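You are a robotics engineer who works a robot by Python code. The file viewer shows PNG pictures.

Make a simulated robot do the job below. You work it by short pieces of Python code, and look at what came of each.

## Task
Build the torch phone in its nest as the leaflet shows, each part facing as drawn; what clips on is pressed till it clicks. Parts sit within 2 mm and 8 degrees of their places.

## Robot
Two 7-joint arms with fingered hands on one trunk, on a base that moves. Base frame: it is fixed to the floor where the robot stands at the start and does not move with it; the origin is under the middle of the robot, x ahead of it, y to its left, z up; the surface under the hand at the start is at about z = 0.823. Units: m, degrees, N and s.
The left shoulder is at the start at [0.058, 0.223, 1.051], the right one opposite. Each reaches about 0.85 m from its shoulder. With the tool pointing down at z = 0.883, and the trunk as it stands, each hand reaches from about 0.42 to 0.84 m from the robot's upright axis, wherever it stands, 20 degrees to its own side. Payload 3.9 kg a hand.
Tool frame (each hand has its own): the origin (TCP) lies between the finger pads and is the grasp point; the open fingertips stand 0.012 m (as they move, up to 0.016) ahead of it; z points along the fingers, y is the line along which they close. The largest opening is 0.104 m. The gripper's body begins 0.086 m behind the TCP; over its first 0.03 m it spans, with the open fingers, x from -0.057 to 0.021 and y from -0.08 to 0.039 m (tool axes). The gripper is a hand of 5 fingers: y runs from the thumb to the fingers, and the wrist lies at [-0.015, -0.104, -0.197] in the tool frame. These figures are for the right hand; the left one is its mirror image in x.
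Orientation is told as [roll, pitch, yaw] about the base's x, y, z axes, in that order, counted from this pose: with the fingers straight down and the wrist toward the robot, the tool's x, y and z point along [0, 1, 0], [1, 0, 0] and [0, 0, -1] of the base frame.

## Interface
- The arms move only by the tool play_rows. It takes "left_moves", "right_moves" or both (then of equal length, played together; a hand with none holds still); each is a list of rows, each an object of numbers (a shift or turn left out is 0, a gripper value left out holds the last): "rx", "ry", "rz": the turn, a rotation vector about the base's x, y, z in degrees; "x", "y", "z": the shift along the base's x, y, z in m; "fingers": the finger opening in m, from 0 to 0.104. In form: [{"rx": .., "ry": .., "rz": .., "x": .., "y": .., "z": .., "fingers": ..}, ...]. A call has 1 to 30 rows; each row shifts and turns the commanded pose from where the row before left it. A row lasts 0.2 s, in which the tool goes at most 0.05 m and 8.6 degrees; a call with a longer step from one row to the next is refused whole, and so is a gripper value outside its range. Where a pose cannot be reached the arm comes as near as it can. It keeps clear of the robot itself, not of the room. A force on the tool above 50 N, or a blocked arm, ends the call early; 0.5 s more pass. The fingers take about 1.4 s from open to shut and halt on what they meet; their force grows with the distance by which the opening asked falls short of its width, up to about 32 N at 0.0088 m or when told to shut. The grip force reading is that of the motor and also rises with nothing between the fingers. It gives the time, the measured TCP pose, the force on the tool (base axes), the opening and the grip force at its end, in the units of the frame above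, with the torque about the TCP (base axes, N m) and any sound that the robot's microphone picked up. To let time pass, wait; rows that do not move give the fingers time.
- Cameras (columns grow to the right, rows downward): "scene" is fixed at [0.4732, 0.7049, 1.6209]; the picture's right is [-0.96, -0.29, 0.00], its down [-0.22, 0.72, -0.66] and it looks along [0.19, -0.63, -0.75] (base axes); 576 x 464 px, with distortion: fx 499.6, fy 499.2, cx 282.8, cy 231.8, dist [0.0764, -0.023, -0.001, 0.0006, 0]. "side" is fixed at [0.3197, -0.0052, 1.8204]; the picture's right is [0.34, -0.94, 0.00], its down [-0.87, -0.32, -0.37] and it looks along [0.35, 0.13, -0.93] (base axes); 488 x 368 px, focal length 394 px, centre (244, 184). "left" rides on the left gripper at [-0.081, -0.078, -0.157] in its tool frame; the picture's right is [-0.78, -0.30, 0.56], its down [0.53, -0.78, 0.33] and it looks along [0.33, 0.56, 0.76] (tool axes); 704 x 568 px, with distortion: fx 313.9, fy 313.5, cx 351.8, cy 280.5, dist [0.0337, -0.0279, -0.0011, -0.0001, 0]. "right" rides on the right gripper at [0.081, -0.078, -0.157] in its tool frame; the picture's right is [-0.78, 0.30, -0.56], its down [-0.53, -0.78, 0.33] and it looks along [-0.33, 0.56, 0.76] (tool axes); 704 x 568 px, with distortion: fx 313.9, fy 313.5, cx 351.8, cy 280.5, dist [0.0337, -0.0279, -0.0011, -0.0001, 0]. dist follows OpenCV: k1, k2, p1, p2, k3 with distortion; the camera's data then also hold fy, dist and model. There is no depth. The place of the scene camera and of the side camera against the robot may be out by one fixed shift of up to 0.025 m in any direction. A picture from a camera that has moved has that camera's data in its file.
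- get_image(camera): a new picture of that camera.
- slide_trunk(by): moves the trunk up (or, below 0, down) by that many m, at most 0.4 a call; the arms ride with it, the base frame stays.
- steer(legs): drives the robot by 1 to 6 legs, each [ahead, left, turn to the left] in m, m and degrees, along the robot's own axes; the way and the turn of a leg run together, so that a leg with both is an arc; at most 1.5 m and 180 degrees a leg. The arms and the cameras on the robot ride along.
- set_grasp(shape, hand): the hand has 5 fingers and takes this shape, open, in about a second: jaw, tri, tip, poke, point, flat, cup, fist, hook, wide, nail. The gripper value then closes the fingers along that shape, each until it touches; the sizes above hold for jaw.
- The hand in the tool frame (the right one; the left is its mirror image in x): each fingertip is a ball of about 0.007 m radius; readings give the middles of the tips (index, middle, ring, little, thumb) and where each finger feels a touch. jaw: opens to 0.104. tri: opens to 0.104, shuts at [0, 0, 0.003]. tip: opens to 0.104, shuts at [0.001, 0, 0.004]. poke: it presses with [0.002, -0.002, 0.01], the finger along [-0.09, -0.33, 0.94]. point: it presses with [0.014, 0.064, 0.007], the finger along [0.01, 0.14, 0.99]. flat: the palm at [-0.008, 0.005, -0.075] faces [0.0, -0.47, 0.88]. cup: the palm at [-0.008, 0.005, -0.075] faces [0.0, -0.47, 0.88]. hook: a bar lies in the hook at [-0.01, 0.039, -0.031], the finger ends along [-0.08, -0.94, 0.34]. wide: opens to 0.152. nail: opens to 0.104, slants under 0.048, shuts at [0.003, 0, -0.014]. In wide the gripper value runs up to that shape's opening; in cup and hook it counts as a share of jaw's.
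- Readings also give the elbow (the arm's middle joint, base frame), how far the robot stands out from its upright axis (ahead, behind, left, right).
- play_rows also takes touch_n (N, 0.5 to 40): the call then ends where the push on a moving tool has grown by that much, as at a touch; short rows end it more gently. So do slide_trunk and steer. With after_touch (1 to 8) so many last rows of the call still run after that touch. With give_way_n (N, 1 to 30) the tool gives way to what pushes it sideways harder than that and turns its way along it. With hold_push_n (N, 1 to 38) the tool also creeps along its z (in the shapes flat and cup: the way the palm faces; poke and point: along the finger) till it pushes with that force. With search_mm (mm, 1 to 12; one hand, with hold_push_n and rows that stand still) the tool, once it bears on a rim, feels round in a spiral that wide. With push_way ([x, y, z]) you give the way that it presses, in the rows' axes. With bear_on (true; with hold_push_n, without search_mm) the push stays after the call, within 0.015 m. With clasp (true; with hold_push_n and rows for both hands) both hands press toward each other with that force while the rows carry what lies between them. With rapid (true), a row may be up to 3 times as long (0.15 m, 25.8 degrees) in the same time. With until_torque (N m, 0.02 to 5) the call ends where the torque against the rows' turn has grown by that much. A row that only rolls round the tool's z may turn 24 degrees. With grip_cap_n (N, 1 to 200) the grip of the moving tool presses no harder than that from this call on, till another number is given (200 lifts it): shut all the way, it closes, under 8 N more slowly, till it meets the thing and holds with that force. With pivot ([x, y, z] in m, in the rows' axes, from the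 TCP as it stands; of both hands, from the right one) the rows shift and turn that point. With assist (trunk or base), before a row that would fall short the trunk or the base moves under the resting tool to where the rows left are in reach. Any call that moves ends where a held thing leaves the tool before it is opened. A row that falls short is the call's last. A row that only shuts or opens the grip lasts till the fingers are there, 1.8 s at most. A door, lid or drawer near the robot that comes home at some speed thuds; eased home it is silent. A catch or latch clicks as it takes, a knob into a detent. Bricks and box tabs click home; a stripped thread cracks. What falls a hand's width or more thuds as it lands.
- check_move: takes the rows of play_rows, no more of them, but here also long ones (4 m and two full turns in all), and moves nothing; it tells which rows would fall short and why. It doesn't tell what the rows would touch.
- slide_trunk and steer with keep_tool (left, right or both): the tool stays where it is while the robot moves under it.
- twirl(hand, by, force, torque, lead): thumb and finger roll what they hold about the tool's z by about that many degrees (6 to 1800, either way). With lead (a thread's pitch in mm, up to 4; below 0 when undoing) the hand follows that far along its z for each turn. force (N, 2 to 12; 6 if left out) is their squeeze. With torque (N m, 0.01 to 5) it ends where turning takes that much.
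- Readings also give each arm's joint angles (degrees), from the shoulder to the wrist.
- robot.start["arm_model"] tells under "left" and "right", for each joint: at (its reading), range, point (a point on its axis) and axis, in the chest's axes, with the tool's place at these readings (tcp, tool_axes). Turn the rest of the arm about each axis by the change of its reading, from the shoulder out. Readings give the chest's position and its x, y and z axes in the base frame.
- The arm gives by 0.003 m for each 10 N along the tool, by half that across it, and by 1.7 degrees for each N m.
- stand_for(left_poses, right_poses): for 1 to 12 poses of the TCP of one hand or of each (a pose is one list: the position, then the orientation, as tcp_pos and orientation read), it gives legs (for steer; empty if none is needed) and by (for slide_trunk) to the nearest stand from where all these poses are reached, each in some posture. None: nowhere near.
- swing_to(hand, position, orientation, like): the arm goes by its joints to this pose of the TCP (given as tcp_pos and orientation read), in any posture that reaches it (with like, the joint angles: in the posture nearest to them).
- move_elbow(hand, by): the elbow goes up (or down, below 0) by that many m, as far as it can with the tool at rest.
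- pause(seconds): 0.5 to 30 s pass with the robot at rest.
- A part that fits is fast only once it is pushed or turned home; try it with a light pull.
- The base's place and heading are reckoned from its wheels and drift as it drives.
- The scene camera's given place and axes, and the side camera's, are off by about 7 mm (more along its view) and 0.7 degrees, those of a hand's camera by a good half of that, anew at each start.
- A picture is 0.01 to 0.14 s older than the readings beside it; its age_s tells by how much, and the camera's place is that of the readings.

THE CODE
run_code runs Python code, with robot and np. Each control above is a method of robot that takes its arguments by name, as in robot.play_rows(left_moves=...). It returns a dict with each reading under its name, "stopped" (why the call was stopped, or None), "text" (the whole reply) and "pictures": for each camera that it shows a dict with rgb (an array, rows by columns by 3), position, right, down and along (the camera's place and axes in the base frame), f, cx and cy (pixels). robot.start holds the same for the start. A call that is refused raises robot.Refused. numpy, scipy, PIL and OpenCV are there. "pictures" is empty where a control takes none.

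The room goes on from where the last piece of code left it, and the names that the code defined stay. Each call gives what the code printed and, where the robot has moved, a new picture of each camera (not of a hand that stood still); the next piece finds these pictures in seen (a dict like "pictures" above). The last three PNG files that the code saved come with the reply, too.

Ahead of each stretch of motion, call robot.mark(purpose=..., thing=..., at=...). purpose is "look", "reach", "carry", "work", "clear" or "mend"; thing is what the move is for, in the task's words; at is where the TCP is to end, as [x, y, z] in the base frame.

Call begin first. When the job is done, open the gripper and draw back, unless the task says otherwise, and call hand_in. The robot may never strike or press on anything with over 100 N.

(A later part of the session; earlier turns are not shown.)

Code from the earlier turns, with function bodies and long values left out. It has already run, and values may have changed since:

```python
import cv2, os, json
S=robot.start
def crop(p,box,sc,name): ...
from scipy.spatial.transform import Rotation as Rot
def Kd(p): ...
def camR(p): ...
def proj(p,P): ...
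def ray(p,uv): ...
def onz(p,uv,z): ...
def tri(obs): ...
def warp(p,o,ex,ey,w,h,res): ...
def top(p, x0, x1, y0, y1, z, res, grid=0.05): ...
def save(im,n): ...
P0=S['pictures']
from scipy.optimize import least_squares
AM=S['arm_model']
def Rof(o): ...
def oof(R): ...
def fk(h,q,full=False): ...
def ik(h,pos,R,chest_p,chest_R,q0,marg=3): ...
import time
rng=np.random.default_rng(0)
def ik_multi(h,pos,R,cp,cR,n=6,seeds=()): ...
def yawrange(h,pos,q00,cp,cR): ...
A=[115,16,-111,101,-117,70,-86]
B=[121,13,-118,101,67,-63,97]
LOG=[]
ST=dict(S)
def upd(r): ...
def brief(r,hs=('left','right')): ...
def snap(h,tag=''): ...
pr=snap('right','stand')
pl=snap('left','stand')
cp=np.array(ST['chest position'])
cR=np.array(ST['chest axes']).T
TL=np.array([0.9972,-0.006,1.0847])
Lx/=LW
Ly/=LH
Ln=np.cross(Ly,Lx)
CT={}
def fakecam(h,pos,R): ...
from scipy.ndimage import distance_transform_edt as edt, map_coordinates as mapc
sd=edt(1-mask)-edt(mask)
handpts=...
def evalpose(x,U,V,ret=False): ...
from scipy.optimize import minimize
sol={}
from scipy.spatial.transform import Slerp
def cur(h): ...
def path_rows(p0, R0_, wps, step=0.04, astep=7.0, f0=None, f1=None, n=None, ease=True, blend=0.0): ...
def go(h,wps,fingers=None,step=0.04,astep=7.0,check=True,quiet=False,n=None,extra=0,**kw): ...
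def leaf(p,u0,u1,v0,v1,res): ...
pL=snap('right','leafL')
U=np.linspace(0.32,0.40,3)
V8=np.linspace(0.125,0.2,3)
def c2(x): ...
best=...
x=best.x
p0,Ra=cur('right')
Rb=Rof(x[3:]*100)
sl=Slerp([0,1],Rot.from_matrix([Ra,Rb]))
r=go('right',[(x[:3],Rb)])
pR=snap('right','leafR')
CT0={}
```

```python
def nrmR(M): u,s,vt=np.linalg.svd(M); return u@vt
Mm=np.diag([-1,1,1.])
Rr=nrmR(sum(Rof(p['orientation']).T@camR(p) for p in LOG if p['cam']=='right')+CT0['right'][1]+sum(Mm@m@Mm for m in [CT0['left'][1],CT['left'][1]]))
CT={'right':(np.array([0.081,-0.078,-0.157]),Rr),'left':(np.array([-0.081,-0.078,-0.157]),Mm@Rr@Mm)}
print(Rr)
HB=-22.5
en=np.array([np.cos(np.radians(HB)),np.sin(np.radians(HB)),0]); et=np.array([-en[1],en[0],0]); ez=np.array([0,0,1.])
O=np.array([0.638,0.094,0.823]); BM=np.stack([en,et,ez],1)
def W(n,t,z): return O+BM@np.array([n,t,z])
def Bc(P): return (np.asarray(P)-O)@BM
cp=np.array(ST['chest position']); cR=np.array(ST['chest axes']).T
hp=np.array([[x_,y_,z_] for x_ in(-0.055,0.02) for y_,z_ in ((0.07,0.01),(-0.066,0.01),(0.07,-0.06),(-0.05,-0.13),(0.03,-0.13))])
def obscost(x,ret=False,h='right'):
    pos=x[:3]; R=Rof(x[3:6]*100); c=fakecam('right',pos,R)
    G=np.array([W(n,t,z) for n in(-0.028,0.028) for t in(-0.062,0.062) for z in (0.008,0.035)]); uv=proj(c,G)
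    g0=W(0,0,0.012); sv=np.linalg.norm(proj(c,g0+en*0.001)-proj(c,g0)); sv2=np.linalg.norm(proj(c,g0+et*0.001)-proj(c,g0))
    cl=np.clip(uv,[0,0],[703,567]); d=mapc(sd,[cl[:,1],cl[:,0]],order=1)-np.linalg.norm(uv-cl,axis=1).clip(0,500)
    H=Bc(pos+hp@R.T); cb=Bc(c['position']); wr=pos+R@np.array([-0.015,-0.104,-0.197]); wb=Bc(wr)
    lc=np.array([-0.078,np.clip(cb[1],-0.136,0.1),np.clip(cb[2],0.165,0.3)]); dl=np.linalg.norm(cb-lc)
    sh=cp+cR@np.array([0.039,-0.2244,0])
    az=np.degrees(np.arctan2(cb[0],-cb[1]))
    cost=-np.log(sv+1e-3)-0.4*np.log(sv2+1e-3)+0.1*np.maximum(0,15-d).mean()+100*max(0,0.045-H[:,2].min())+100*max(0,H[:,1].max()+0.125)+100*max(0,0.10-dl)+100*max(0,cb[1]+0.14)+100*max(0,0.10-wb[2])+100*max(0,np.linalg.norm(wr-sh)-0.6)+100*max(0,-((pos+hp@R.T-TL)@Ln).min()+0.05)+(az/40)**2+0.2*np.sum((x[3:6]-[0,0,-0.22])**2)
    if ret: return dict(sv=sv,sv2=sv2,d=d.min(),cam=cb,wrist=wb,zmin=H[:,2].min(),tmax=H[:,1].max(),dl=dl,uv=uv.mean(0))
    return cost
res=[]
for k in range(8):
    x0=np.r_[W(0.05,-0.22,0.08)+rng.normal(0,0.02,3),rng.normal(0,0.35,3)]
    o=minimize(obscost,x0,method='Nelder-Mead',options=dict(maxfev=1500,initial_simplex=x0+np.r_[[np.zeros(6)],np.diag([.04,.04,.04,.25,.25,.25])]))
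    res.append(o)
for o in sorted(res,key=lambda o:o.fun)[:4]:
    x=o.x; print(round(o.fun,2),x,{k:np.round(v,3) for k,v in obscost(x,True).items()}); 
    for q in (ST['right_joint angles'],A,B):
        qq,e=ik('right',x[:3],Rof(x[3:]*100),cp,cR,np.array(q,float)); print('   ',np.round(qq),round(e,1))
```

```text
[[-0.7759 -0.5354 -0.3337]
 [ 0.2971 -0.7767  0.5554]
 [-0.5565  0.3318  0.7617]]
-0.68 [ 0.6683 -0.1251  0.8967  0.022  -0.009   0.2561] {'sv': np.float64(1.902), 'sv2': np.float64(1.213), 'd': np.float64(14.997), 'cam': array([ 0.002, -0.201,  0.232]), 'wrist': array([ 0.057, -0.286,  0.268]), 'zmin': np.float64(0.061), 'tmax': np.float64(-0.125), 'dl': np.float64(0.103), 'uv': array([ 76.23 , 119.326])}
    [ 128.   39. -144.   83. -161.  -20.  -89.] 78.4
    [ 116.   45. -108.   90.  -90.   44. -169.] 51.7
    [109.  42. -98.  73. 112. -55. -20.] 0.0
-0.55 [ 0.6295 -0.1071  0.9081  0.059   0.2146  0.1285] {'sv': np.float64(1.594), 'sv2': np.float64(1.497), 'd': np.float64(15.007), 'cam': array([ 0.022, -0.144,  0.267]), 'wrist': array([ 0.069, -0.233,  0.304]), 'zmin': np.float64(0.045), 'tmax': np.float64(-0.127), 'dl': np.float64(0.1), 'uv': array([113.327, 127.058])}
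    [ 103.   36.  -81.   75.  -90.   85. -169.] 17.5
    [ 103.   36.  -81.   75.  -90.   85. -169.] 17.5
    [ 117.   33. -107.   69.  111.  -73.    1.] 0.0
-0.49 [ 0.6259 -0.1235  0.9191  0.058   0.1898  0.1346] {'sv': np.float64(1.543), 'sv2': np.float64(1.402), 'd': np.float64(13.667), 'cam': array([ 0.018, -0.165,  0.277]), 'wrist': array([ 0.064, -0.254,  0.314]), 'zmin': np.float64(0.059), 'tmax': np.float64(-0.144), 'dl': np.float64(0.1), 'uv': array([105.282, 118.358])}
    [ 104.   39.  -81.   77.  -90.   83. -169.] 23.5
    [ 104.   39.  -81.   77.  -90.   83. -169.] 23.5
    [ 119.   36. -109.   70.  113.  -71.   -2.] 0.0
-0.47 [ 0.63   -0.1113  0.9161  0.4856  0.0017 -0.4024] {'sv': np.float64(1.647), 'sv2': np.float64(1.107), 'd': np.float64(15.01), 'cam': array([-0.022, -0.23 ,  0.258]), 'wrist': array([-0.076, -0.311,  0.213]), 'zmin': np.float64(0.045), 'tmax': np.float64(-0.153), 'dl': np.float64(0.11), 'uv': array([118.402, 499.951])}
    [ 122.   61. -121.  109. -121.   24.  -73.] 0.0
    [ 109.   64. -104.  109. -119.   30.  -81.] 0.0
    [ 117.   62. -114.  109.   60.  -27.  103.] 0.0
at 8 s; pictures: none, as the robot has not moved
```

```python
def obscostq(q,ret=False):
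    rg=np.array(AM['right']['range']); a,b,pts=fk('right',q,True); pos=cp+cR@a; R=cR@b; c=fakecam('right',pos,R)
    G=np.array([W(n,t,z) for n in(-0.028,0.028) for t in(-0.062,0.062) for z in (0.008,0.035)]); 
    Q=(G-c['position'])@camR(c); ang=np.degrees(np.arccos(Q[:,2]/np.linalg.norm(Q,axis=1)))
    if ang.max()>57: return 50+ang.max()
    uv=proj(c,G)
    g0=W(0,0,0.012); sv=np.linalg.norm(proj(c,g0+en*0.001)-proj(c,g0)); sv2=np.linalg.norm(proj(c,g0+et*0.001)-proj(c,g0)); sv3=np.linalg.norm(proj(c,g0+ez*0.001)-proj(c,g0))
    cl=np.clip(uv,[0,0],[703,567]); d=mapc(sd,[cl[:,1],cl[:,0]],order=1)-np.linalg.norm(uv-cl,axis=1).clip(0,500)
    H=Bc(pos+hp@R.T); cb=Bc(c['position']); wr=pos+R@np.array([-0.015,-0.104,-0.197]); wb=Bc(wr); el=cp+cR@pts[3]
    lc=np.array([-0.078,np.clip(cb[1],-0.136,0.1),np.clip(cb[2],0.165,0.3)]); dl=np.linalg.norm(cb-lc)
    az=np.degrees(np.arctan2(cb[0],-cb[1]))
    cost=-np.log(sv+1e-3)-0.3*np.log(sv2+1e-3)-0.3*np.log(sv3+1e-3)+0.1*np.maximum(0,15-d).mean()+100*max(0,0.04-H[:,2].min())+100*max(0,H[:,1].max()+0.115)+100*max(0,0.10-dl)+100*max(0,cb[1]+0.14)+100*max(0,0.11-wb[2])+100*max(0,0.08-cb[2])+100*max(0,0.97-el[2])+100*max(0,-((pos+hp@R.T-TL)@Ln).min()+0.05)+(az/45)**2+0.1*np.maximum(0,np.maximum(rg[:,0]+10-q,q-rg[:,1]+10)).sum()+1e-5*np.sum((q-A)**2)
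    if ret: return dict(pos=pos,o=oof(R),sv=sv,sv2=sv2,sv3=sv3,d=d.min(),cam=cb,wrist=wb,zmin=H[:,2].min(),tmax=H[:,1].max(),dl=dl,uv=uv.mean(0),el=el)
    return cost
res=[]; t0=time.time()
for k in range(10):
    o_=[rng.uniform(0,70),rng.uniform(-50,10),rng.uniform(-40,40)]
    q0,e=ik('right',W(0.05,-0.2,0.07),Rof(o_),cp,cR,np.array(A,float),marg=10)
    o=minimize(obscostq,q0,method='Nelder-Mead',options=dict(maxfev=1500,initial_simplex=q0+np.r_[[np.zeros(7)],np.eye(7)*12]))
    res.append(o)
for o in sorted(res,key=lambda o:o.fun)[:5]:
    print(round(o.fun,2),np.round(o.x),{k:np.round(v,3).tolist() for k,v in obscostq(o.x,True).items()})
print(time.time()-t0)
```

```text
-0.53 [ 109.   60. -100.  108. -115.   43.  -79.] {'pos': [0.631, -0.103, 0.914], 'o': [42.793, 5.409, -44.413], 'sv': 1.64, 'sv2': 1.239, 'sv3': 0.99, 'd': 15.0, 'cam': [-0.005, -0.206, 0.268], 'wrist': [-0.069, -0.285, 0.235], 'zmin': 0.04, 'tmax': -0.141, 'dl': 0.101, 'uv': [120.864, 502.482], 'el': [0.184, -0.257, 1.075]}
-0.52 [ 112.   53. -110.   96.  -86.   20. -124.] {'pos': [0.672, -0.077, 0.915], 'o': [43.772, -5.862, -22.077], 'sv': 1.783, 'sv2': 1.119, 'sv3': 0.917, 'd': 15.0, 'cam': [0.003, -0.195, 0.252], 'wrist': [-0.019, -0.292, 0.212], 'zmin': 0.04, 'tmax': -0.123, 'dl': 0.1, 'uv': [125.914, 468.124], 'el': [0.22, -0.246, 1.088]}
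-0.43 [  85.   48.  -68.   88.  -95.   49. -129.] {'pos': [0.681, -0.084, 0.91], 'o': [41.868, 2.285, -22.444], 'sv': 1.709, 'sv2': 1.127, 'sv3': 0.937, 'd': 15.0, 'cam': [0.036, -0.192, 0.261], 'wrist': [0.009, -0.29, 0.228], 'zmin': 0.04, 'tmax': -0.126, 'dl': 0.128, 'uv': [123.588, 469.197], 'el': [0.242, -0.236, 0.998]}
-0.4 [  78.   44.  -52.  100. -119.   81.  -98.] {'pos': [0.644, -0.081, 0.914], 'o': [31.173, 11.935, -44.03], 'sv': 1.593, 'sv2': 1.397, 'sv3': 0.877, 'd': 14.577, 'cam': [0.031, -0.156, 0.279], 'wrist': [-0.033, -0.241, 0.27], 'zmin': 0.04, 'tmax': -0.115, 'dl': 0.111, 'uv': [128.487, 477.227], 'el': [0.259, -0.222, 0.97]}
-0.39 [ 107.   53. -113.   82. -154.  -30.  -83.] {'pos': [0.678, -0.091, 0.938], 'o': [41.307, -38.489, 1.978], 'sv': 1.784, 'sv2': 0.788, 'sv3': 1.124, 'd': 15.0, 'cam': [-0.027, -0.264, 0.201], 'wrist': [0.014, -0.354, 0.159], 'zmin': 0.04, 'tmax': -0.115, 'dl': 0.138, 'uv': [80.656, 421.955], 'el': [0.225, -0.246, 1.067]}
24.414346933364868
at 8 s; pictures: none, as the robot has not moved
```

```python
OBS_R=(np.array([0.672,-0.080,0.917]),Rof([43.8,-5.9,-22.1]))
p0,Ra=cur('right'); sl=Slerp([0,1],Rot.from_matrix([Ra,OBS_R[1]]))
print([round((p0+(OBS_R[0]-p0)*s+hp@sl(s).as_matrix().T)[:,2].min(),3) for s in np.linspace(0,1,6)])
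robot.mark(purpose='reach',thing='the board; wait beside it with the nest in view',at=OBS_R[0].tolist())
r=go('right',[OBS_R])
def snap(h,tag='',n=4):
    ps=[robot.get_image(camera=h)['pictures'][h] for _ in range(n)]
    p=dict(ps[-1]); ims=[q['rgb'].astype(np.float32) for q in ps]
    p['rgb']=np.clip(np.mean(ims,0)+0.5,0,255).astype(np.uint8); p['tag']=tag; p['cam']=h
    p['moved']=max(np.abs(q['position']-p['position']).max() for q in ps)
    for k in ('tcp_pos','orientation','fingertips','finger_gap','shape','joint angles','force'):
        p[k]=ST.get(h+'_'+k)
    p['id']=len(LOG); LOG.append(p); return p
pO=snap('right','obs'); print(pO['moved'])
def bview(p,n0,n1,t0,t1,z,res,grid=0.01):
    w=int(round((t1-t0)/res));h=int(round((n1-n0)/res))
    im=warp(p,W(n1,t1,z),-et,-en,w,h,res).copy()
    if grid:
        for x in np.arange(np.ceil(n0/grid-1e-9)*grid,n1,grid):
            r=int(round((n1-x)/res)); cv2.line(im,(0,r),(8,r),(255,128,0),1); cv2.putText(im,'%d'%round(x*1000),(10,r+4),0,0.4,(255,128,0),1)
        for y in np.arange(np.ceil(t0/grid-1e-9)*grid,t1,grid):
            c=int(round((t1-y)/res)); cv2.line(im,(c,0),(c,8),(255,128,0),1); cv2.putText(im,'%d'%round(y*1000),(c-12,20),0,0.4,(255,128,0),1)
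    return im
save(bview(pO,-0.05,0.05,-0.1,0.1,0.008,0.00015),'a.png')
```

```text
[np.float64(0.936), np.float64(0.919), np.float64(0.904), np.float64(0.89), np.float64(0.877), np.float64(0.865)]
t=10.8 stopped=None
 right p=[0.6727, -0.0803, 0.9166] o=[43.7, -5.7, -22.0] F=[-0.2, 0.0, 0.4] T=[-0.05, -0.01, 0.0] gap=0.1038 gf=0.0 q=[135.8, 40.2, -147.3, 94.7, -155.0, -6.0, -37.1]
 right joints allow a turn about the tool's z of: [0.0, -110.0]
0.0
at 11 s; pictures: scene, right, side, a.png
```

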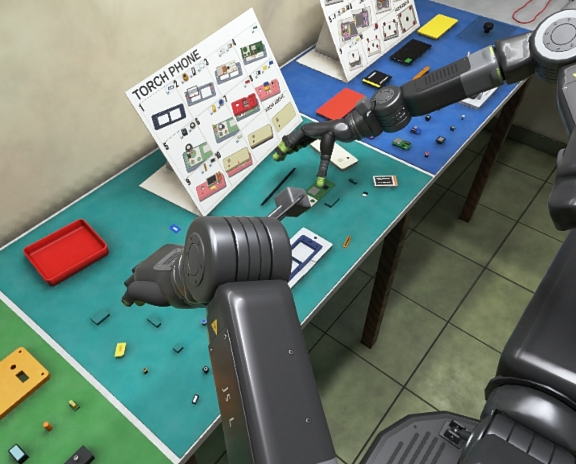

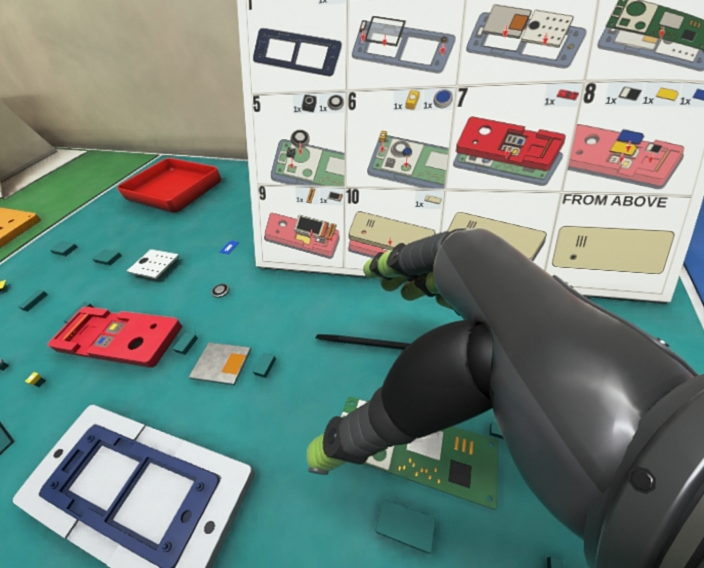

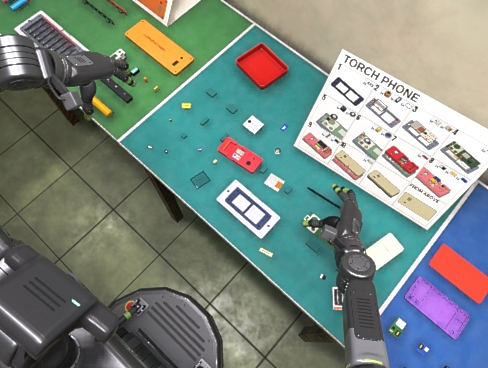

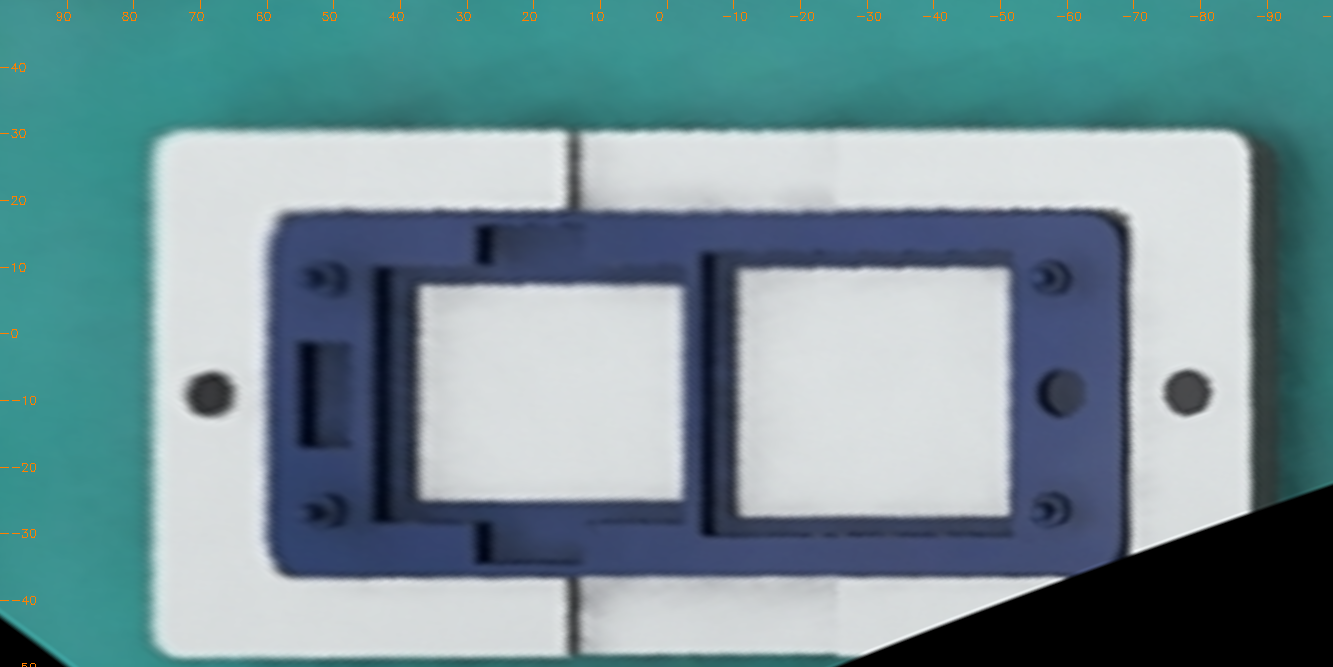

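```python
pl2=snap('left','stand2',6)
save(bview(pl2,-0.1,0.27,0.05,0.42,0.003,0.00035,0.02),'a.png')
save(bview(pO,0.03,0.27,-0.05,0.25,0.006,0.00025,0.02),'b.png')
```

```text
at 11 s; pictures: a.png, b.png
```

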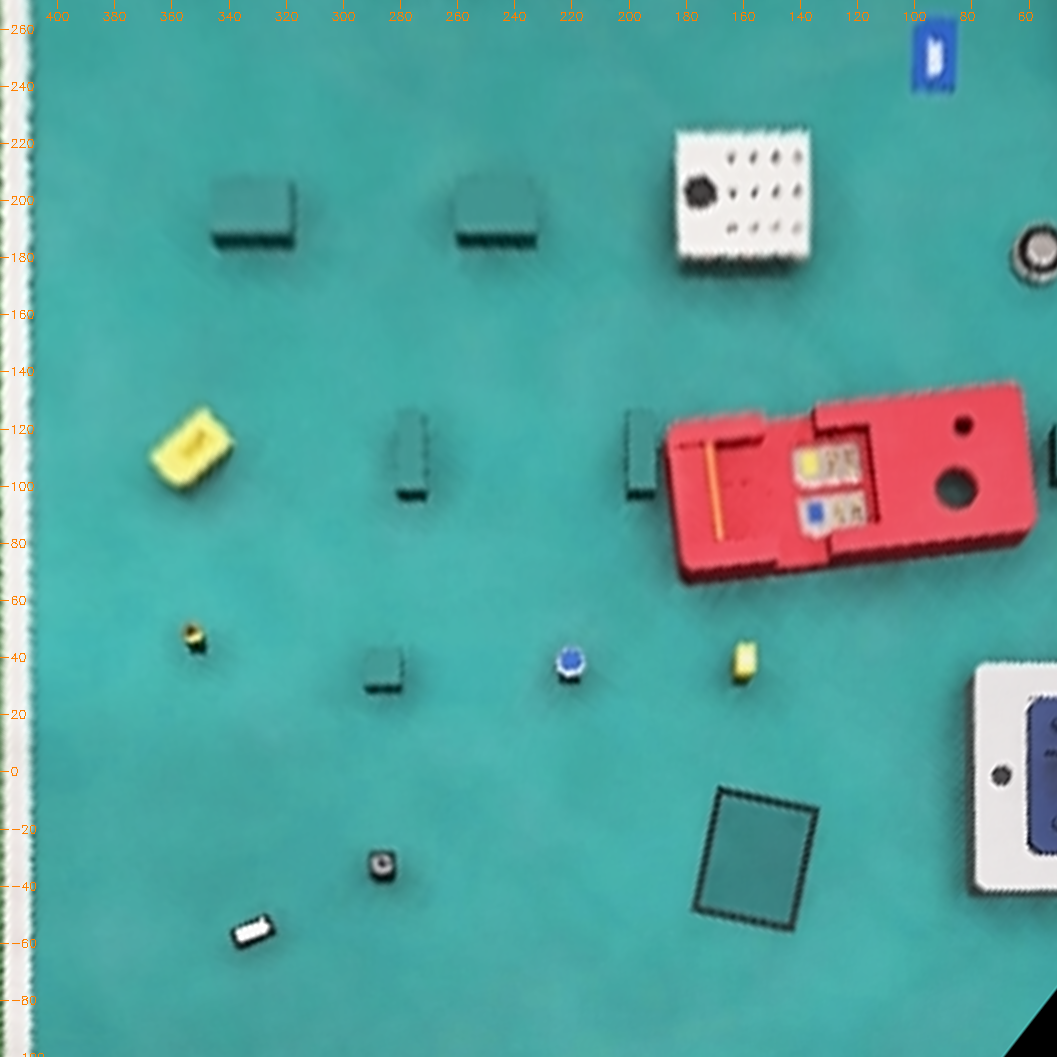

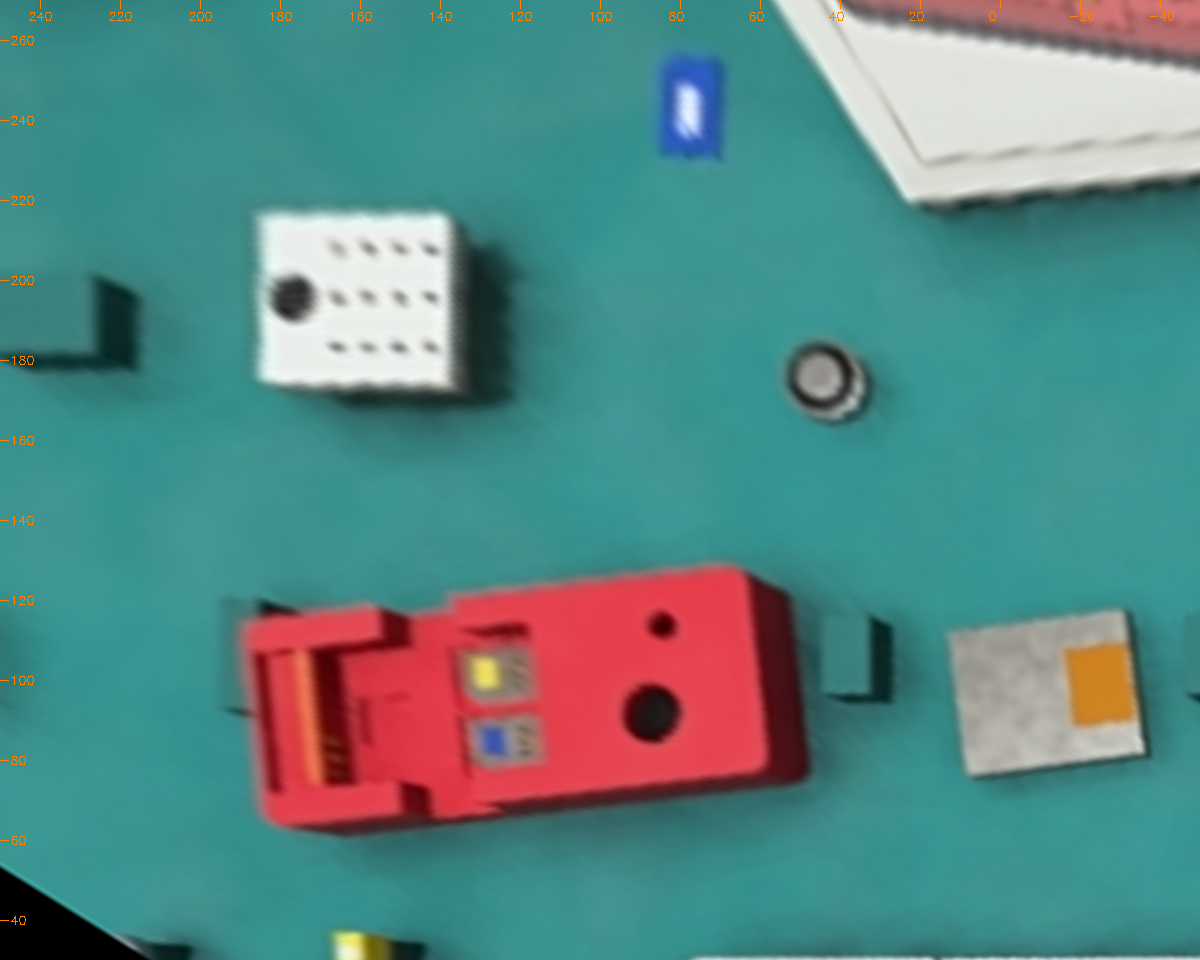

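```python
cp=np.array(ST['chest position']); cR=np.array(ST['chest axes']).T
def Ry(yaw): return Rof([0,0,HB+yaw])
tgt=W(0.040,0.350,0.085)
q,e=ik('left',tgt,Ry(0),cp,cR,np.array([112,50,-108,90,75,-50,40.]),marg=10); print(q,e)
q0=np.array(ST['left_joint angles'])
for s in np.linspace(0,1,8):
    a,b,pts=fk('left',q0+(q-q0)*s,True); print(Bc(cp+cR@a),oof(cR@b),cp+cR@pts[3])
```

```text
[ 120.3754   65.1611 -106.3875   99.5426   76.9578  -60.3552   38.1846] 5.307841717682357e-05
[-0.0947  0.3199  0.2966] [  0.0167  -0.0171 -21.7689] [0.4205 0.7184 1.2256]
[-0.0989  0.4064  0.2768] [ -6.2114  -2.1554 -10.6385] [0.3913 0.7571 1.1843]
[-0.0983  0.4581  0.2322] [-13.0263  -1.3674  -4.2417] [0.3832 0.7795 1.1332]
[-0.0818  0.4691  0.1774] [-18.2301   0.7279  -2.9818] [0.3968 0.7845 1.085 ]
[-0.0513  0.4455  0.1292] [-20.3518   2.3745  -6.007 ] [0.4278 0.7736 1.0515]
[-0.0164  0.4034  0.097 ] [-18.3093   2.6737 -11.5564] [0.4672 0.751  1.0412]
[0.0148 0.3645 0.0823] [-11.4787   1.7146 -17.6387] [0.5044 0.7219 1.0572]
[0.04   0.35   0.0849] [ -0.    0.  -22.5] [0.5286 0.6922 1.0973]
at 11 s; pictures: none, as the robot has not moved
```

```python
robot.mark(purpose='reach',thing='the microphone (step 2)',at=tgt.round(3).tolist())
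r=upd(robot.swing_to(hand='left',position=tgt.tolist(),orientation=[0,0,HB],like=np.round(q,1).tolist())); brief(r,('left',))
r=upd(robot.set_grasp(shape='nail',hand='left')); brief(r,('left',)); print(r['left_fingertips'])
p1=snap('left','premic')
save(bview(p1,-0.1,0.14,0.1,0.42,0.003,0.00025,0.02),'a.png')
```

```text
t=16.1 stopped=None
 left p=[0.81, 0.4028, 0.9079] o=[0.3, 0.0, -22.7] F=[0.2, -0.6, -1.0] T=[-0.01, -0.01, -0.01] gap=0.1034 gf=0.2 q=[115.6, 65.5, -100.8, 99.6, 75.3, -62.1, 37.8]
t=17.0 stopped=None
 left p=[0.8101, 0.4025, 0.9083] o=[0.3, 0.0, -22.7] F=[0.3, 0.5, 0.3] T=[0.01, 0.02, 0.03] gap=0.1034 gf=0.1 q=[115.6, 65.4, -100.8, 99.6, 75.3, -62.1, 37.8]
[[-0.0016, 0.0581, 0.0029], [0.0094, -0.0041, -0.0414], [0.0244, -0.0071, -0.0495], [0.0373, -0.0082, -0.0548], [0.0006, -0.0581, 0.0029]]
at 17 s; pictures: scene, left, side, a.png
```

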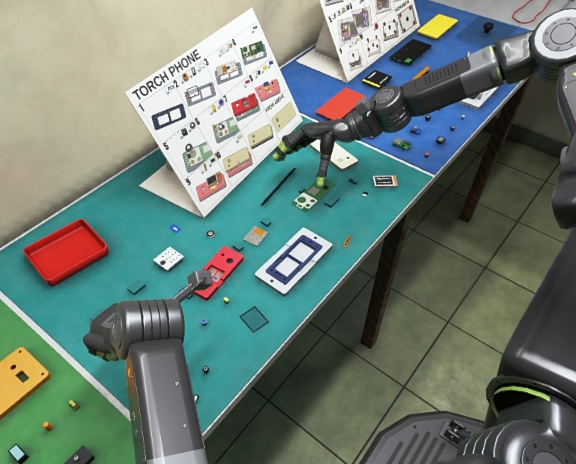

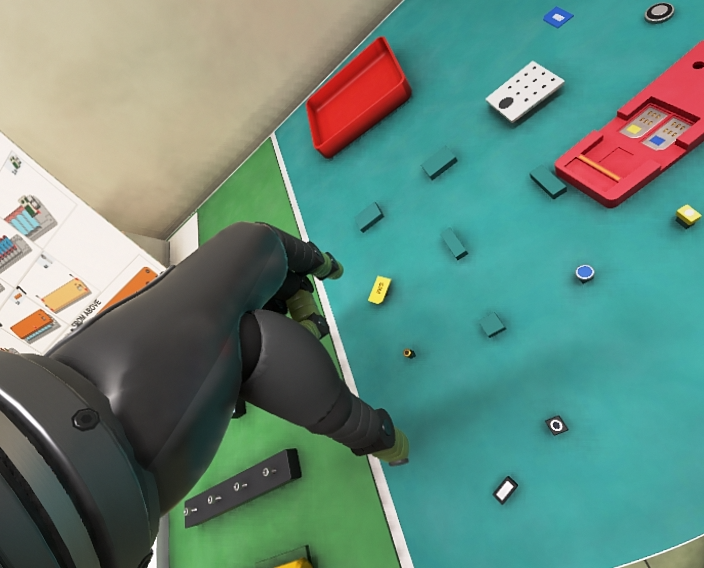

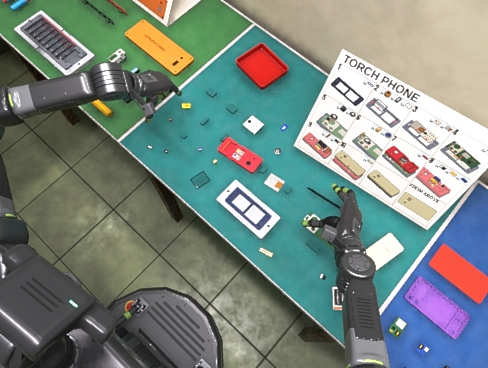

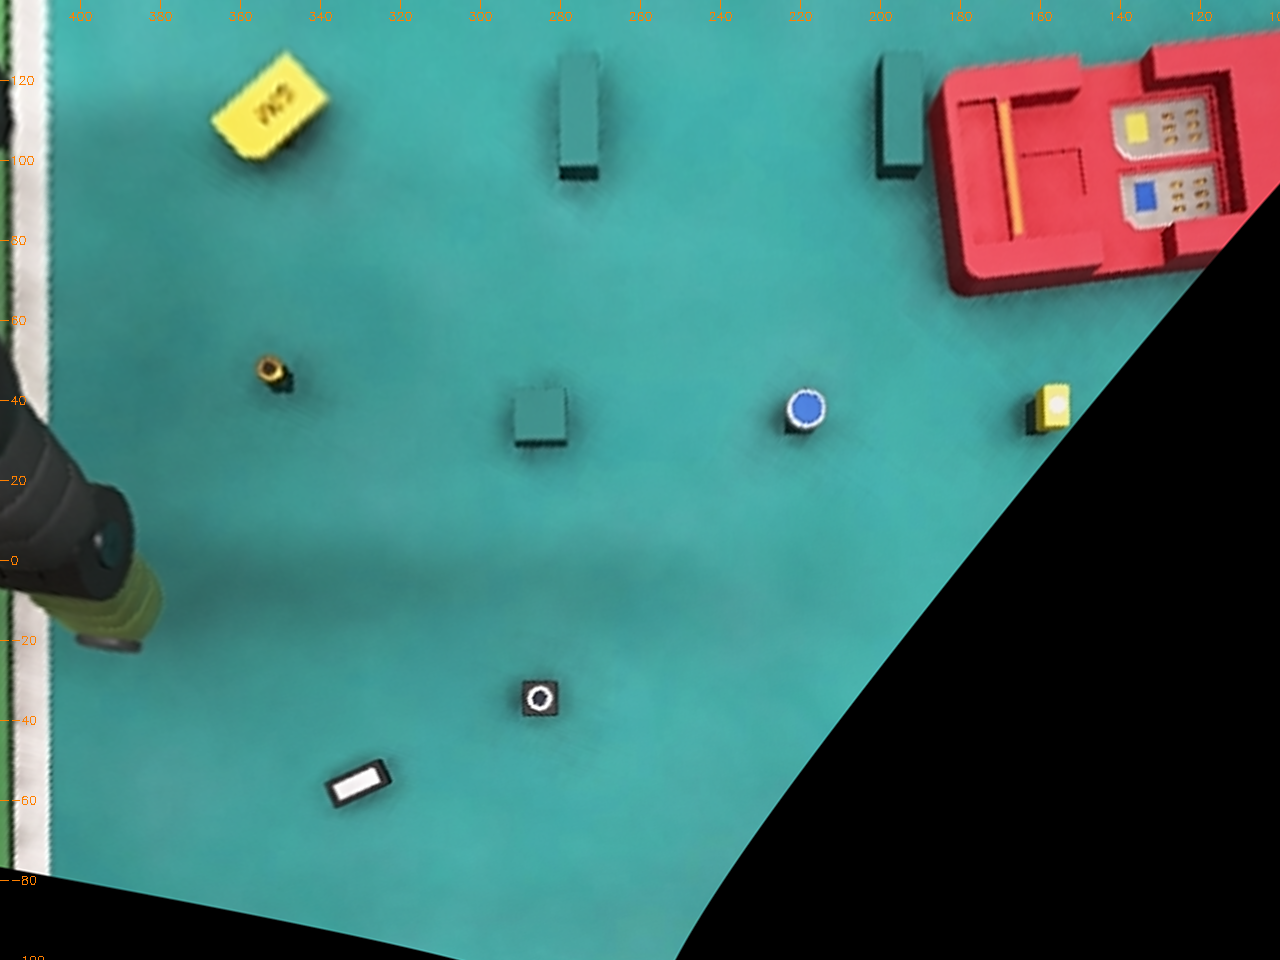

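```python
for h in ('left','right'):
    p=dict(P0[h]); p.update(cam=h,tag='start',tcp_pos=S[h+'_tcp_pos'],orientation=S[h+'_orientation'],fingertips=S[h+'_fingertips'],id=len(LOG),pre=True,shape='jaw',finger_gap=0.1034); LOG.append(p)
for p in LOG: print(p['id'],p['cam'],p['tag'])
def toolpose(p):
    # average of the two independent readings (camera data and TCP)
    t,Rc=CT[p['cam']]; Ra=camR(p)@Rc.T; Rb=Rof(p['orientation']); R=nrmR(Ra+Rb)
    pa=p['position']-Ra@t; pb=np.array(p['tcp_pos'])
    if p['tag']=='stand': return pa,Ra
    return 0.5*(pa+pb),R
MOUNT={'left':np.zeros(6),'right':np.zeros(6)}; DRIFT=np.zeros(3); VC={}
def rv(v): return cv2.Rodrigues(np.asarray(v,float))[0]
def cal(p,mount=None,vc=None,drift=None):
    h=p['cam']; m=MOUNT[h] if mount is None else mount
    if 'tp' not in p: p['tp']=toolpose(p)
    pos,R=p['tp']
    vc=VC.get(p['id'],np.zeros(6)) if vc is None else vc
    pos=pos+vc[:3]; R=rv(vc[3:])@R
    if p.get('pre'):
        d=DRIFT if drift is None else drift; Rz=rv([0,0,d[2]]); pos=Rz@(pos-O)+O+[d[0],d[1],0]; R=Rz@R
    t,Rc=CT[h]; M=R@Rc@rv(m[3:]); c=dict(p); c.update(position=pos+R@(t+m[:3]),right=M[:,0],down=M[:,1],along=M[:,2],tpos=pos,tR=R); return c
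def patch(c,X,rad,res,ex=None,ey=None):
    ex=-et if ex is None else ex; ey=-en if ey is None else ey
    k=int(round(rad/res)); return warp(c,X-ex*k*res-ey*k*res,ex,ey,2*k+1,2*k+1,res)
LM={ # name: [n,t,z mm, radius mm]
'motor':[37,219,9,5],'camlens':[-35,285,10,4],'ear':[-56,330,3,7],'keydot':[198,175,9,7],'spk':[179,50,4,7],
'scrL':[-5,69,8,5.5],'scrR':[-5,-77,8,5.5],'ysq':[106,134,5,4.5],'bsq':[89,132,5,4.5],'disp':[102,-22,3,12],'mic':[45,351,9,3],'led':[37,158,10,3]}
X={k:W(*(np.array(v[:3])*1e-3)) for k,v in LM.items()}
views=[p for p in LOG if p['tag'] in('start','stand2','obs','premic') or (p['tag']=='stand' and p['cam']=='right')]
def sheet(names,views,rad=0.016,res=0.0003,marks=None):
    rows=[]
    for p in views:
        c=cal(p); row=[]
        for k in names:
            im=patch(c,X[k],rad,res).copy(); m=im.shape[0]//2
            cv2.drawMarker(im,(m,m),(255,0,255),0,7,1)
            if marks and (k,p['id']) in marks:
                Y=onz(c,marks[(k,p['id'])],X[k][2])-X[k]; cv2.drawMarker(im,(int(round(m-Y@et/res)),int(round(m-Y@en/res))),(0,255,0),1,7,1)
            cv2.putText(im,'%s %d'%(k,p['id']),(2,10),0,0.35,(255,255,0),1); row.append(im)
        rows.append(np.hstack(row))
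    return np.vstack(rows)
save(sheet(list(LM),views),'a.png')
```

```text
0 right stand
1 left stand
2 right leafL
3 right leafR
4 right obs
5 left stand2
6 left premic
7 left start
8 right start
at 17 s; pictures: a.png
```

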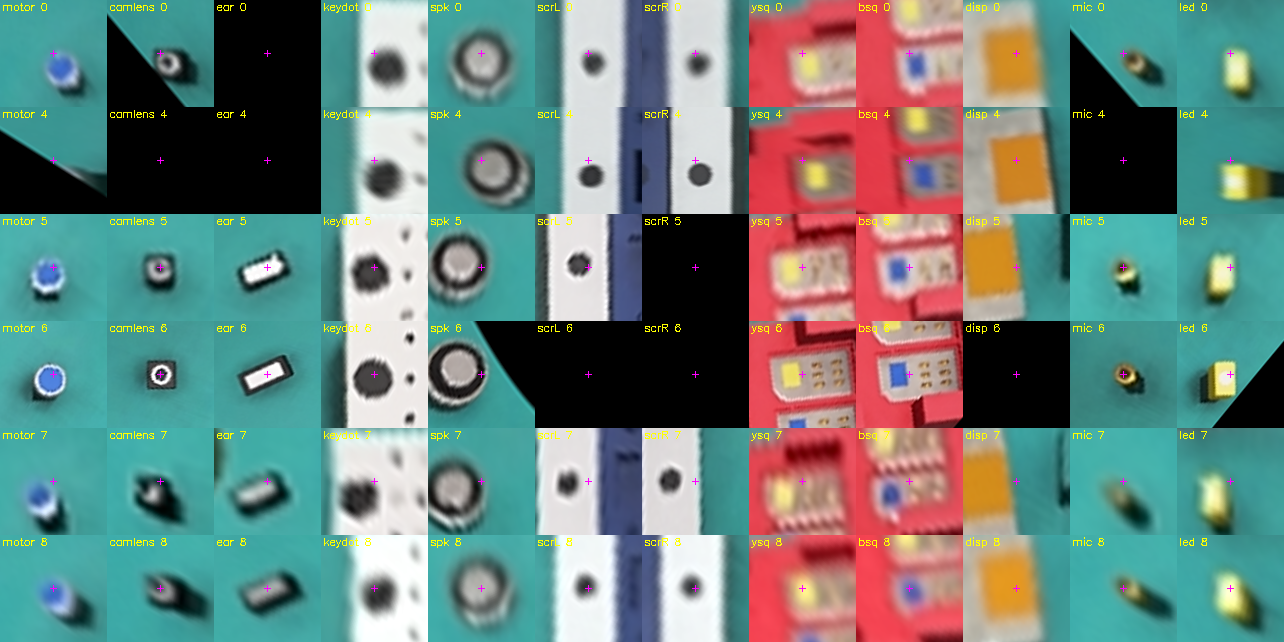

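```python
from scipy import ndimage as ndi
def score(im,kind):
    f=im.astype(np.float32); R_,G_,B_=f[...,0],f[...,1],f[...,2]; Y=0.3*R_+0.59*G_+0.11*B_
    return {'dark':-Y,'white':Y,'blue':B_-G_,'yellow':G_-B_,'orange':R_-B_,'red':R_,'grey':R_}[kind]
KIND={'motor':'blue','ear':'red','keydot':'dark','spk':'red','scrL':'dark','scrR':'dark','ysq':'yellow','bsq':'blue','disp':'orange'}
def symc(c,X0,rad,kind=None,res=0.0002,srch=0.004,ex=None,ey=None):
    # centre of point symmetry near X0, in the plane through X0
    ex=-et if ex is None else ex; ey=-en if ey is None else ey
    uv=proj(c,np.array([X0+a*(rad+0.001)*ex+b*(rad+0.001)*ey for a in(-1,1) for b in(-1,1)]))
    if (uv<1).any() or (uv>[702,566]).any(): return None
    im=patch(c,X0,rad+srch+0.001,res,ex,ey); f=im.astype(np.float32) if kind is None else score(im,kind)[...,None]
    m=f.shape[0]//2; k=int(rad/res); s=int(srch/res); yy,xx=np.mgrid[-k:k+1,-k:k+1]; w=np.clip((k-np.hypot(xx,yy))/2,0,1)[...,None]
    E=np.zeros((2*s+1,2*s+1))
    for i in range(-s,s+1):
        for j in range(-s,s+1):
            a=f[m+i-k:m+i+k+1,m+j-k:m+j+k+1]; mu=(a*w).sum((0,1))/w.sum(); a=a-mu
            E[i+s,j+s]=((a-a[::-1,::-1])**2*w).sum()/((a*a*w).sum()+25*w.sum())+3*25*w.sum()/((a*a*w).sum()+25*w.sum())
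    i,j=np.unravel_index(E.argmin(),E.shape); di=dj=0
    if 0<i<2*s: di=0.5*(E[i-1,j]-E[i+1,j])/(E[i-1,j]-2*E[i,j]+E[i+1,j])
    if 0<j<2*s: dj=0.5*(E[i,j-1]-E[i,j+1])/(E[i,j-1]-2*E[i,j]+E[i,j+1])
    return X0+ex*(j-s+dj)*res+ey*(i-s+di)*res,E.min()
def blob(c,X0,rad,kind,res=0.0002,srch=0.007,lvl=0.5):
    uv=proj(c,np.array([X0+a*(rad+0.001)*et+b*(rad+0.001)*en for a in(-1,1) for b in(-1,1)]))
    if (uv<1).any() or (uv>[702,566]).any(): return None
    im=patch(c,X0,rad+srch+0.002,res); s=score(im,kind); m=s.shape[0]//2; yy,xx=np.mgrid[:s.shape[0],:s.shape[1]]
    g=ndi.gaussian_filter(s,rad*0.35/res)-ndi.gaussian_filter(s,rad*0.8/res); g[np.hypot(xx-m,yy-m)>srch/res]=-1e9
    i,j=np.unravel_index(g.argmax(),g.shape)
    return X0-et*(j-m)*res-en*(i-m)*res
OBS={}
def meas(k,p,srch=0.007):
    c=cal(p); rad=LM[k][3]*1e-3; Y=X[k]
    if k in KIND and srch>0.002:
        Y=blob(c,Y,rad,KIND[k],srch=srch)
        if Y is None: return
    o=symc(c,Y,rad,KIND.get(k) if KIND.get(k) in('blue','yellow','orange') else None,srch=0.0016)
    if o is None: return
    OBS[(k,p['id'])]=proj(c,o[0]); return o
for p in views:
    for k in KIND: meas(k,p,0.009)
for k in ('camlens','mic'):
    for i in (6,): meas(k,LOG[i])
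save(sheet(list(LM),views,marks=OBS),'a.png')
```

```text
at 17 s; pictures: a.png
```

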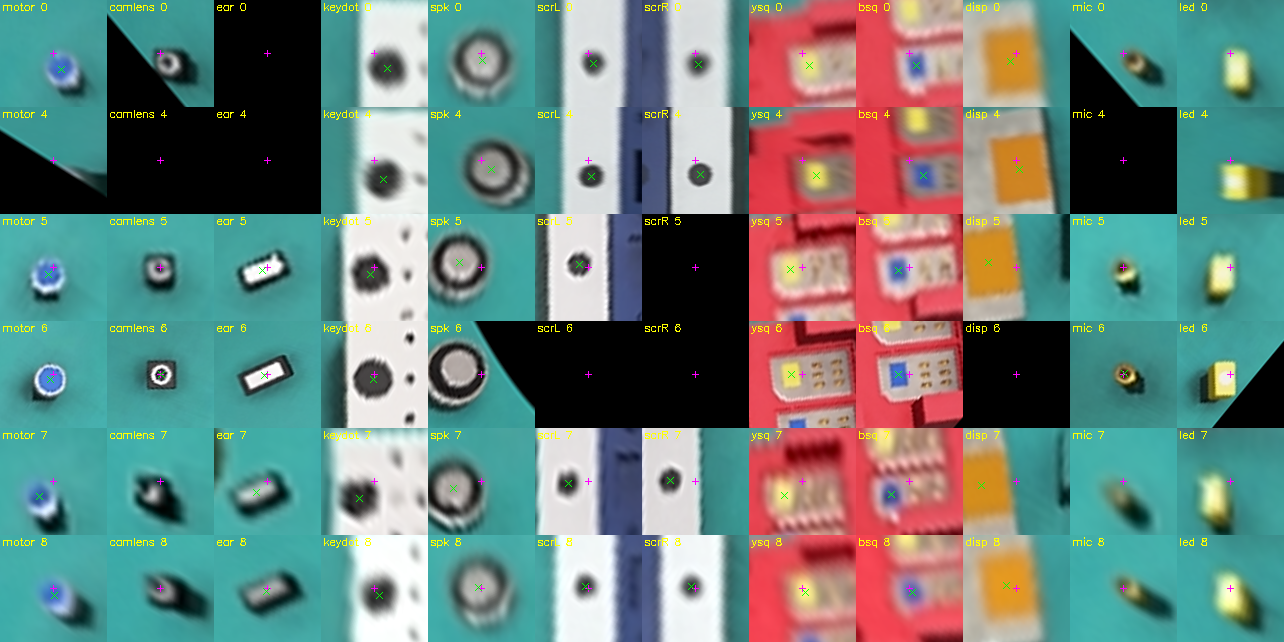

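```python
def lp(u,v): return TL+Lx*u+Ly*v
leafpts=[(0.063,0.079),(0.151,0.036),(0.145,0.07),(0.0165,0.124),(0.12,0.124),(0.205,0.125),(0.064,0.157),(0.175,0.125),(0.07,0.255),(0.12,0.215),(0.142,0.243),(0.256,0.07),(0.345,0.063),(0.24,0.153),(0.32,0.125),(0.385,0.125),(0.33,0.212),(0.385,0.212),(0.20,0.012),(0.135,0.012),(0.32,0.04),(0.222,0.04)]
def match(ref,p,X0,rad,ex,ey,res=0.0004,srch=0.012):
    c0=cal(ref); c=cal(p); 
    cs=np.array([X0+a*rad*ex+b*rad*ey for a in(-1,0,1) for b in(-1,0,1)])
    for cc in (c0,c):
        uv=proj(cc,cs)
        if (uv<3).any() or (uv>[700,564]).any(): return None
        if cc['cam']=='left': uv=np.c_[703-uv[:,0],uv[:,1]]
        if mapc(sd,[uv[:,1],uv[:,0]],order=1).min()<2: return None
    a=patch(c0,X0,rad,res,ex,ey).astype(np.float32); b=patch(c,X0,rad+srch,res,ex,ey).astype(np.float32)
    a=cv2.GaussianBlur(a,(0,0),1.5); b=cv2.GaussianBlur(b,(0,0),1.0)
    E=-cv2.matchTemplate(b,a,cv2.TM_CCOEFF_NORMED); i,j=np.unravel_index(E.argmin(),E.shape); s=E.shape[0]//2
    if not(0<i<2*s and 0<j<2*s) or -E.min()<0.75: return None
    di=0.5*(E[i-1,j]-E[i+1,j])/(E[i-1,j]-2*E[i,j]+E[i+1,j]); dj=0.5*(E[i,j-1]-E[i,j+1])/(E[i,j-1]-2*E[i,j]+E[i,j+1])
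    return proj(c,X0+ex*(j-s+dj)*res+ey*(i-s+di)*res)
REF={}
for i,(u,v) in enumerate(leafpts):
    k='lf%d'%i; X[k]=lp(u,v); ref=LOG[2] if u<0.235 else LOG[3]; REF[k]=ref; OBS[(k,ref['id'])]=proj(cal(ref),X[k])
def leafmatch(srch):
    for k,ref in REF.items():
        c=cal(ref); v=ray(c,OBS[(k,ref['id'])]); Y=c['position']+v*((X[k]-c['position'])@v)
        for j in (0,2,3,4,8,5,7):
            if j==ref['id']: continue
            OBS.pop((k,j),None); o=match(ref,LOG[j],Y,0.011,Lx,Ly,srch=srch)
            if o is not None: OBS[(k,j)]=o
leafmatch(0.012)
EXTRA=[]  # extra residual functions f(mounts,Xdict)
def BA(verbose=True):
    global DRIFT
    ks=[k for k in X if sum(1 for o in OBS if o[0]==k)>=2]; ids=sorted({o[1] for o in OBS if o[0] in ks})
    byv={i:[k for k in ks if (k,i) in OBS] for i in ids}; ki={k:i for i,k in enumerate(ks)}
    x0=np.r_[MOUNT['left'],MOUNT['right'],DRIFT,np.ravel([VC.get(i,np.zeros(6)) for i in ids]),np.ravel([X[k] for k in ks])]
    def un(x): return {'left':x[:6],'right':x[6:12]},x[12:15],x[15:15+6*len(ids)].reshape(-1,6),x[15+6*len(ids):].reshape(-1,3)
    sm=np.r_[[0.004]*3,[np.radians(0.4)]*3]; sv=np.r_[[0.00035]*3,[np.radians(0.07)]*3]
    def f(x,det=False):
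        m,d,vc,P=un(x); r=[m['left']/sm,m['right']/sm,d/[0.01,0.01,0.01],(vc/sv).ravel()]; D={}
        for a,i in enumerate(ids):
            p=LOG[i]; c=cal(p,m[p['cam']],vc[a],d); e=proj(c,P[[ki[k] for k in byv[i]]])-np.array([OBS[(k,i)] for k in byv[i]]); D[i]=e
            e=e.ravel()/0.25; r.append(np.sign(e)*np.sqrt(2*4*(np.sqrt(1+e*e/4)-1)))
        for g in EXTRA: r.append(np.ravel(g(m,{k:P[ki[k]] for k in ks})))
        return D if det else np.concatenate(r)
    o=least_squares(f,x0,x_scale=1e-3,max_nfev=25); m,d,vc,P=un(o.x)
    MOUNT.update({h:m[h].copy() for h in m}); DRIFT=d.copy()
    for a,i in enumerate(ids): VC[i]=vc[a].copy()
    for k in ks: X[k]=P[ki[k]].copy()
    sg=np.sqrt(np.diag(np.linalg.pinv(o.jac.T@o.jac)))
    if verbose:
        u=np.r_[[1000]*3,[57.3]*3]
        print('cost',round(o.cost,1),'n',len(o.fun)-len(o.x))
        print('L',(m['left']*u).round(2),'+-',(sg[:6]*u).round(2)); print('R',(m['right']*u).round(2),'+-',(sg[6:12]*u).round(2)); print('drift',d*[1000,1000,57.3])
        D=f(o.x,True)
        if verbose>1:
            for a,i in enumerate(ids): print(i,LOG[i]['tag'],len(byv[i]),'rms',np.sqrt((D[i]**2).mean()).round(2),'vc',(vc[a]*u).round(2))
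            for k in ks:
                if not k.startswith('lf'): print(k,(Bc(X[k])*1000).round(1),(sg[15+6*len(ids)+3*ki[k]:][:3]*1000).round(1))
BA(1); leafmatch(0.004)
for p in views:
    for k in KIND: meas(k,p,0.001)
BA(2)
```

```text
cost 9.5 n 161
L [-3.39 -2.4   0.72  0.28  0.03  0.03] +- [1.13 1.28 0.95 0.1  0.1  0.11]
R [ 3.45  1.24  2.83  0.08  0.34 -0.17] +- [1.06 0.85 0.65 0.09 0.09 0.09]
drift [-2.1617 -1.2837 -0.1839]
cost 9.3 n 161
L [-3.35 -2.44  0.66  0.29  0.03  0.04] +- [1.13 1.28 0.95 0.1  0.1  0.11]
R [ 3.49  1.2   2.87  0.08  0.34 -0.17] +- [1.07 0.85 0.64 0.09 0.09 0.09]
drift [-2.1207 -1.2245 -0.187 ]
0 stand 26 rms 0.04 vc [-0.13 -0.13  0.14 -0.05 -0.01 -0.02]
2 leafL 17 rms 0.02 vc [ 0.06  0.39 -0.02  0.   -0.    0.04]
3 leafR 10 rms 0.02 vc [-0.1  -0.22 -0.05 -0.01  0.   -0.01]
4 obs 23 rms 0.04 vc [ 0.27 -0.03  0.08 -0.04  0.01 -0.03]
5 stand2 9 rms 0.06 vc [-0.04  0.09 -0.12  0.03  0.02 -0.02]
6 premic 5 rms 0.02 vc [-0.05 -0.1   0.01 -0.01  0.   -0.  ]
7 start 10 rms 0.06 vc [ 0.06  0.02  0.11 -0.02 -0.04  0.02]
8 start 27 rms 0.05 vc [-0.07 -0.02 -0.14  0.06  0.04 -0.  ]
motor [ 33.2 216.    9.9] [1.2 0.9 1. ]
ear [-57.7 326.9   3.2] [1.3 1.  1.1]
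keydot [193.5 171.2  10.4] [1.2 0.9 0.9]
spk [179.8  50.5   2.6] [1.2 0.9 0.9]
scrL [-6.7 68.1  9.9] [1.2 0.9 0.9]
scrR [ -6.6 -76.1   9.9] [1.1 0.9 0.9]
ysq [104.4 132.4   4. ] [1.2 0.9 0.9]
bsq [ 87.3 130.4   4. ] [1.2 0.9 0.9]
disp [102.3 -19.4   1.9] [1.1 0.9 0.9]
at 17 s; pictures: none, as the robot has not moved
```

```python
def toolcam(h):
    t,Rc=CT[h]; m=MOUNT[h]; M=Rc@rv(m[3:])
    return dict(position=t+m[:3],right=M[:,0],down=M[:,1],along=M[:,2],f=313.9,fy=313.5,cx=351.8,cy=280.5,dist=pr['dist'])
def sphere_outline(c,X0,r):
    v=X0-c['position']; d=np.linalg.norm(v); v=v/d; a=np.cross(v,[0.3,0.5,0.8]); a/=np.linalg.norm(a); b=np.cross(v,a); th=np.linspace(0,2*np.pi,60)
    return proj(c,X0-v*r*r/d+r*np.sqrt(1-r*r/d/d)*(np.outer(np.cos(th),a)+np.outer(np.sin(th),b)))
def zoom(p,cen,half,sc,lines=(),pts=()):
    hx,hy=(half,half) if np.isscalar(half) else half
    x0=cen[0]-hx; y0=cen[1]-hy; M=np.array([[sc,0,-x0*sc],[0,sc,-y0*sc]],float)
    im=cv2.warpAffine(p['rgb'],M,(int(2*hx*sc),int(2*hy*sc)),flags=cv2.INTER_CUBIC)
    for l,col in lines:
        cv2.polylines(im,[np.round((np.asarray(l)-[x0,y0])*sc*16).astype(np.int32)],False,col,1,cv2.LINE_AA,4)
    for q,col in pts:
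        q=(np.asarray(q)-[x0,y0])*sc; cv2.drawMarker(im,(int(round(q[0])),int(round(q[1]))),col,0,9,1)
    return im
ims=[]
for p in (p1,pR):
    c=toolcam(p['cam']); row=[]
    for i in (0,4):
        T=np.array(p['fingertips'][i]); row.append(zoom(p,proj(c,T),30,9,[(sphere_outline(c,T,0.007),(255,0,255))],[(proj(c,T),(255,0,255))]))
    ims.append(np.hstack(row))
save(np.vstack(ims),'a.png')
```

```text
at 17 s; pictures: a.png
```

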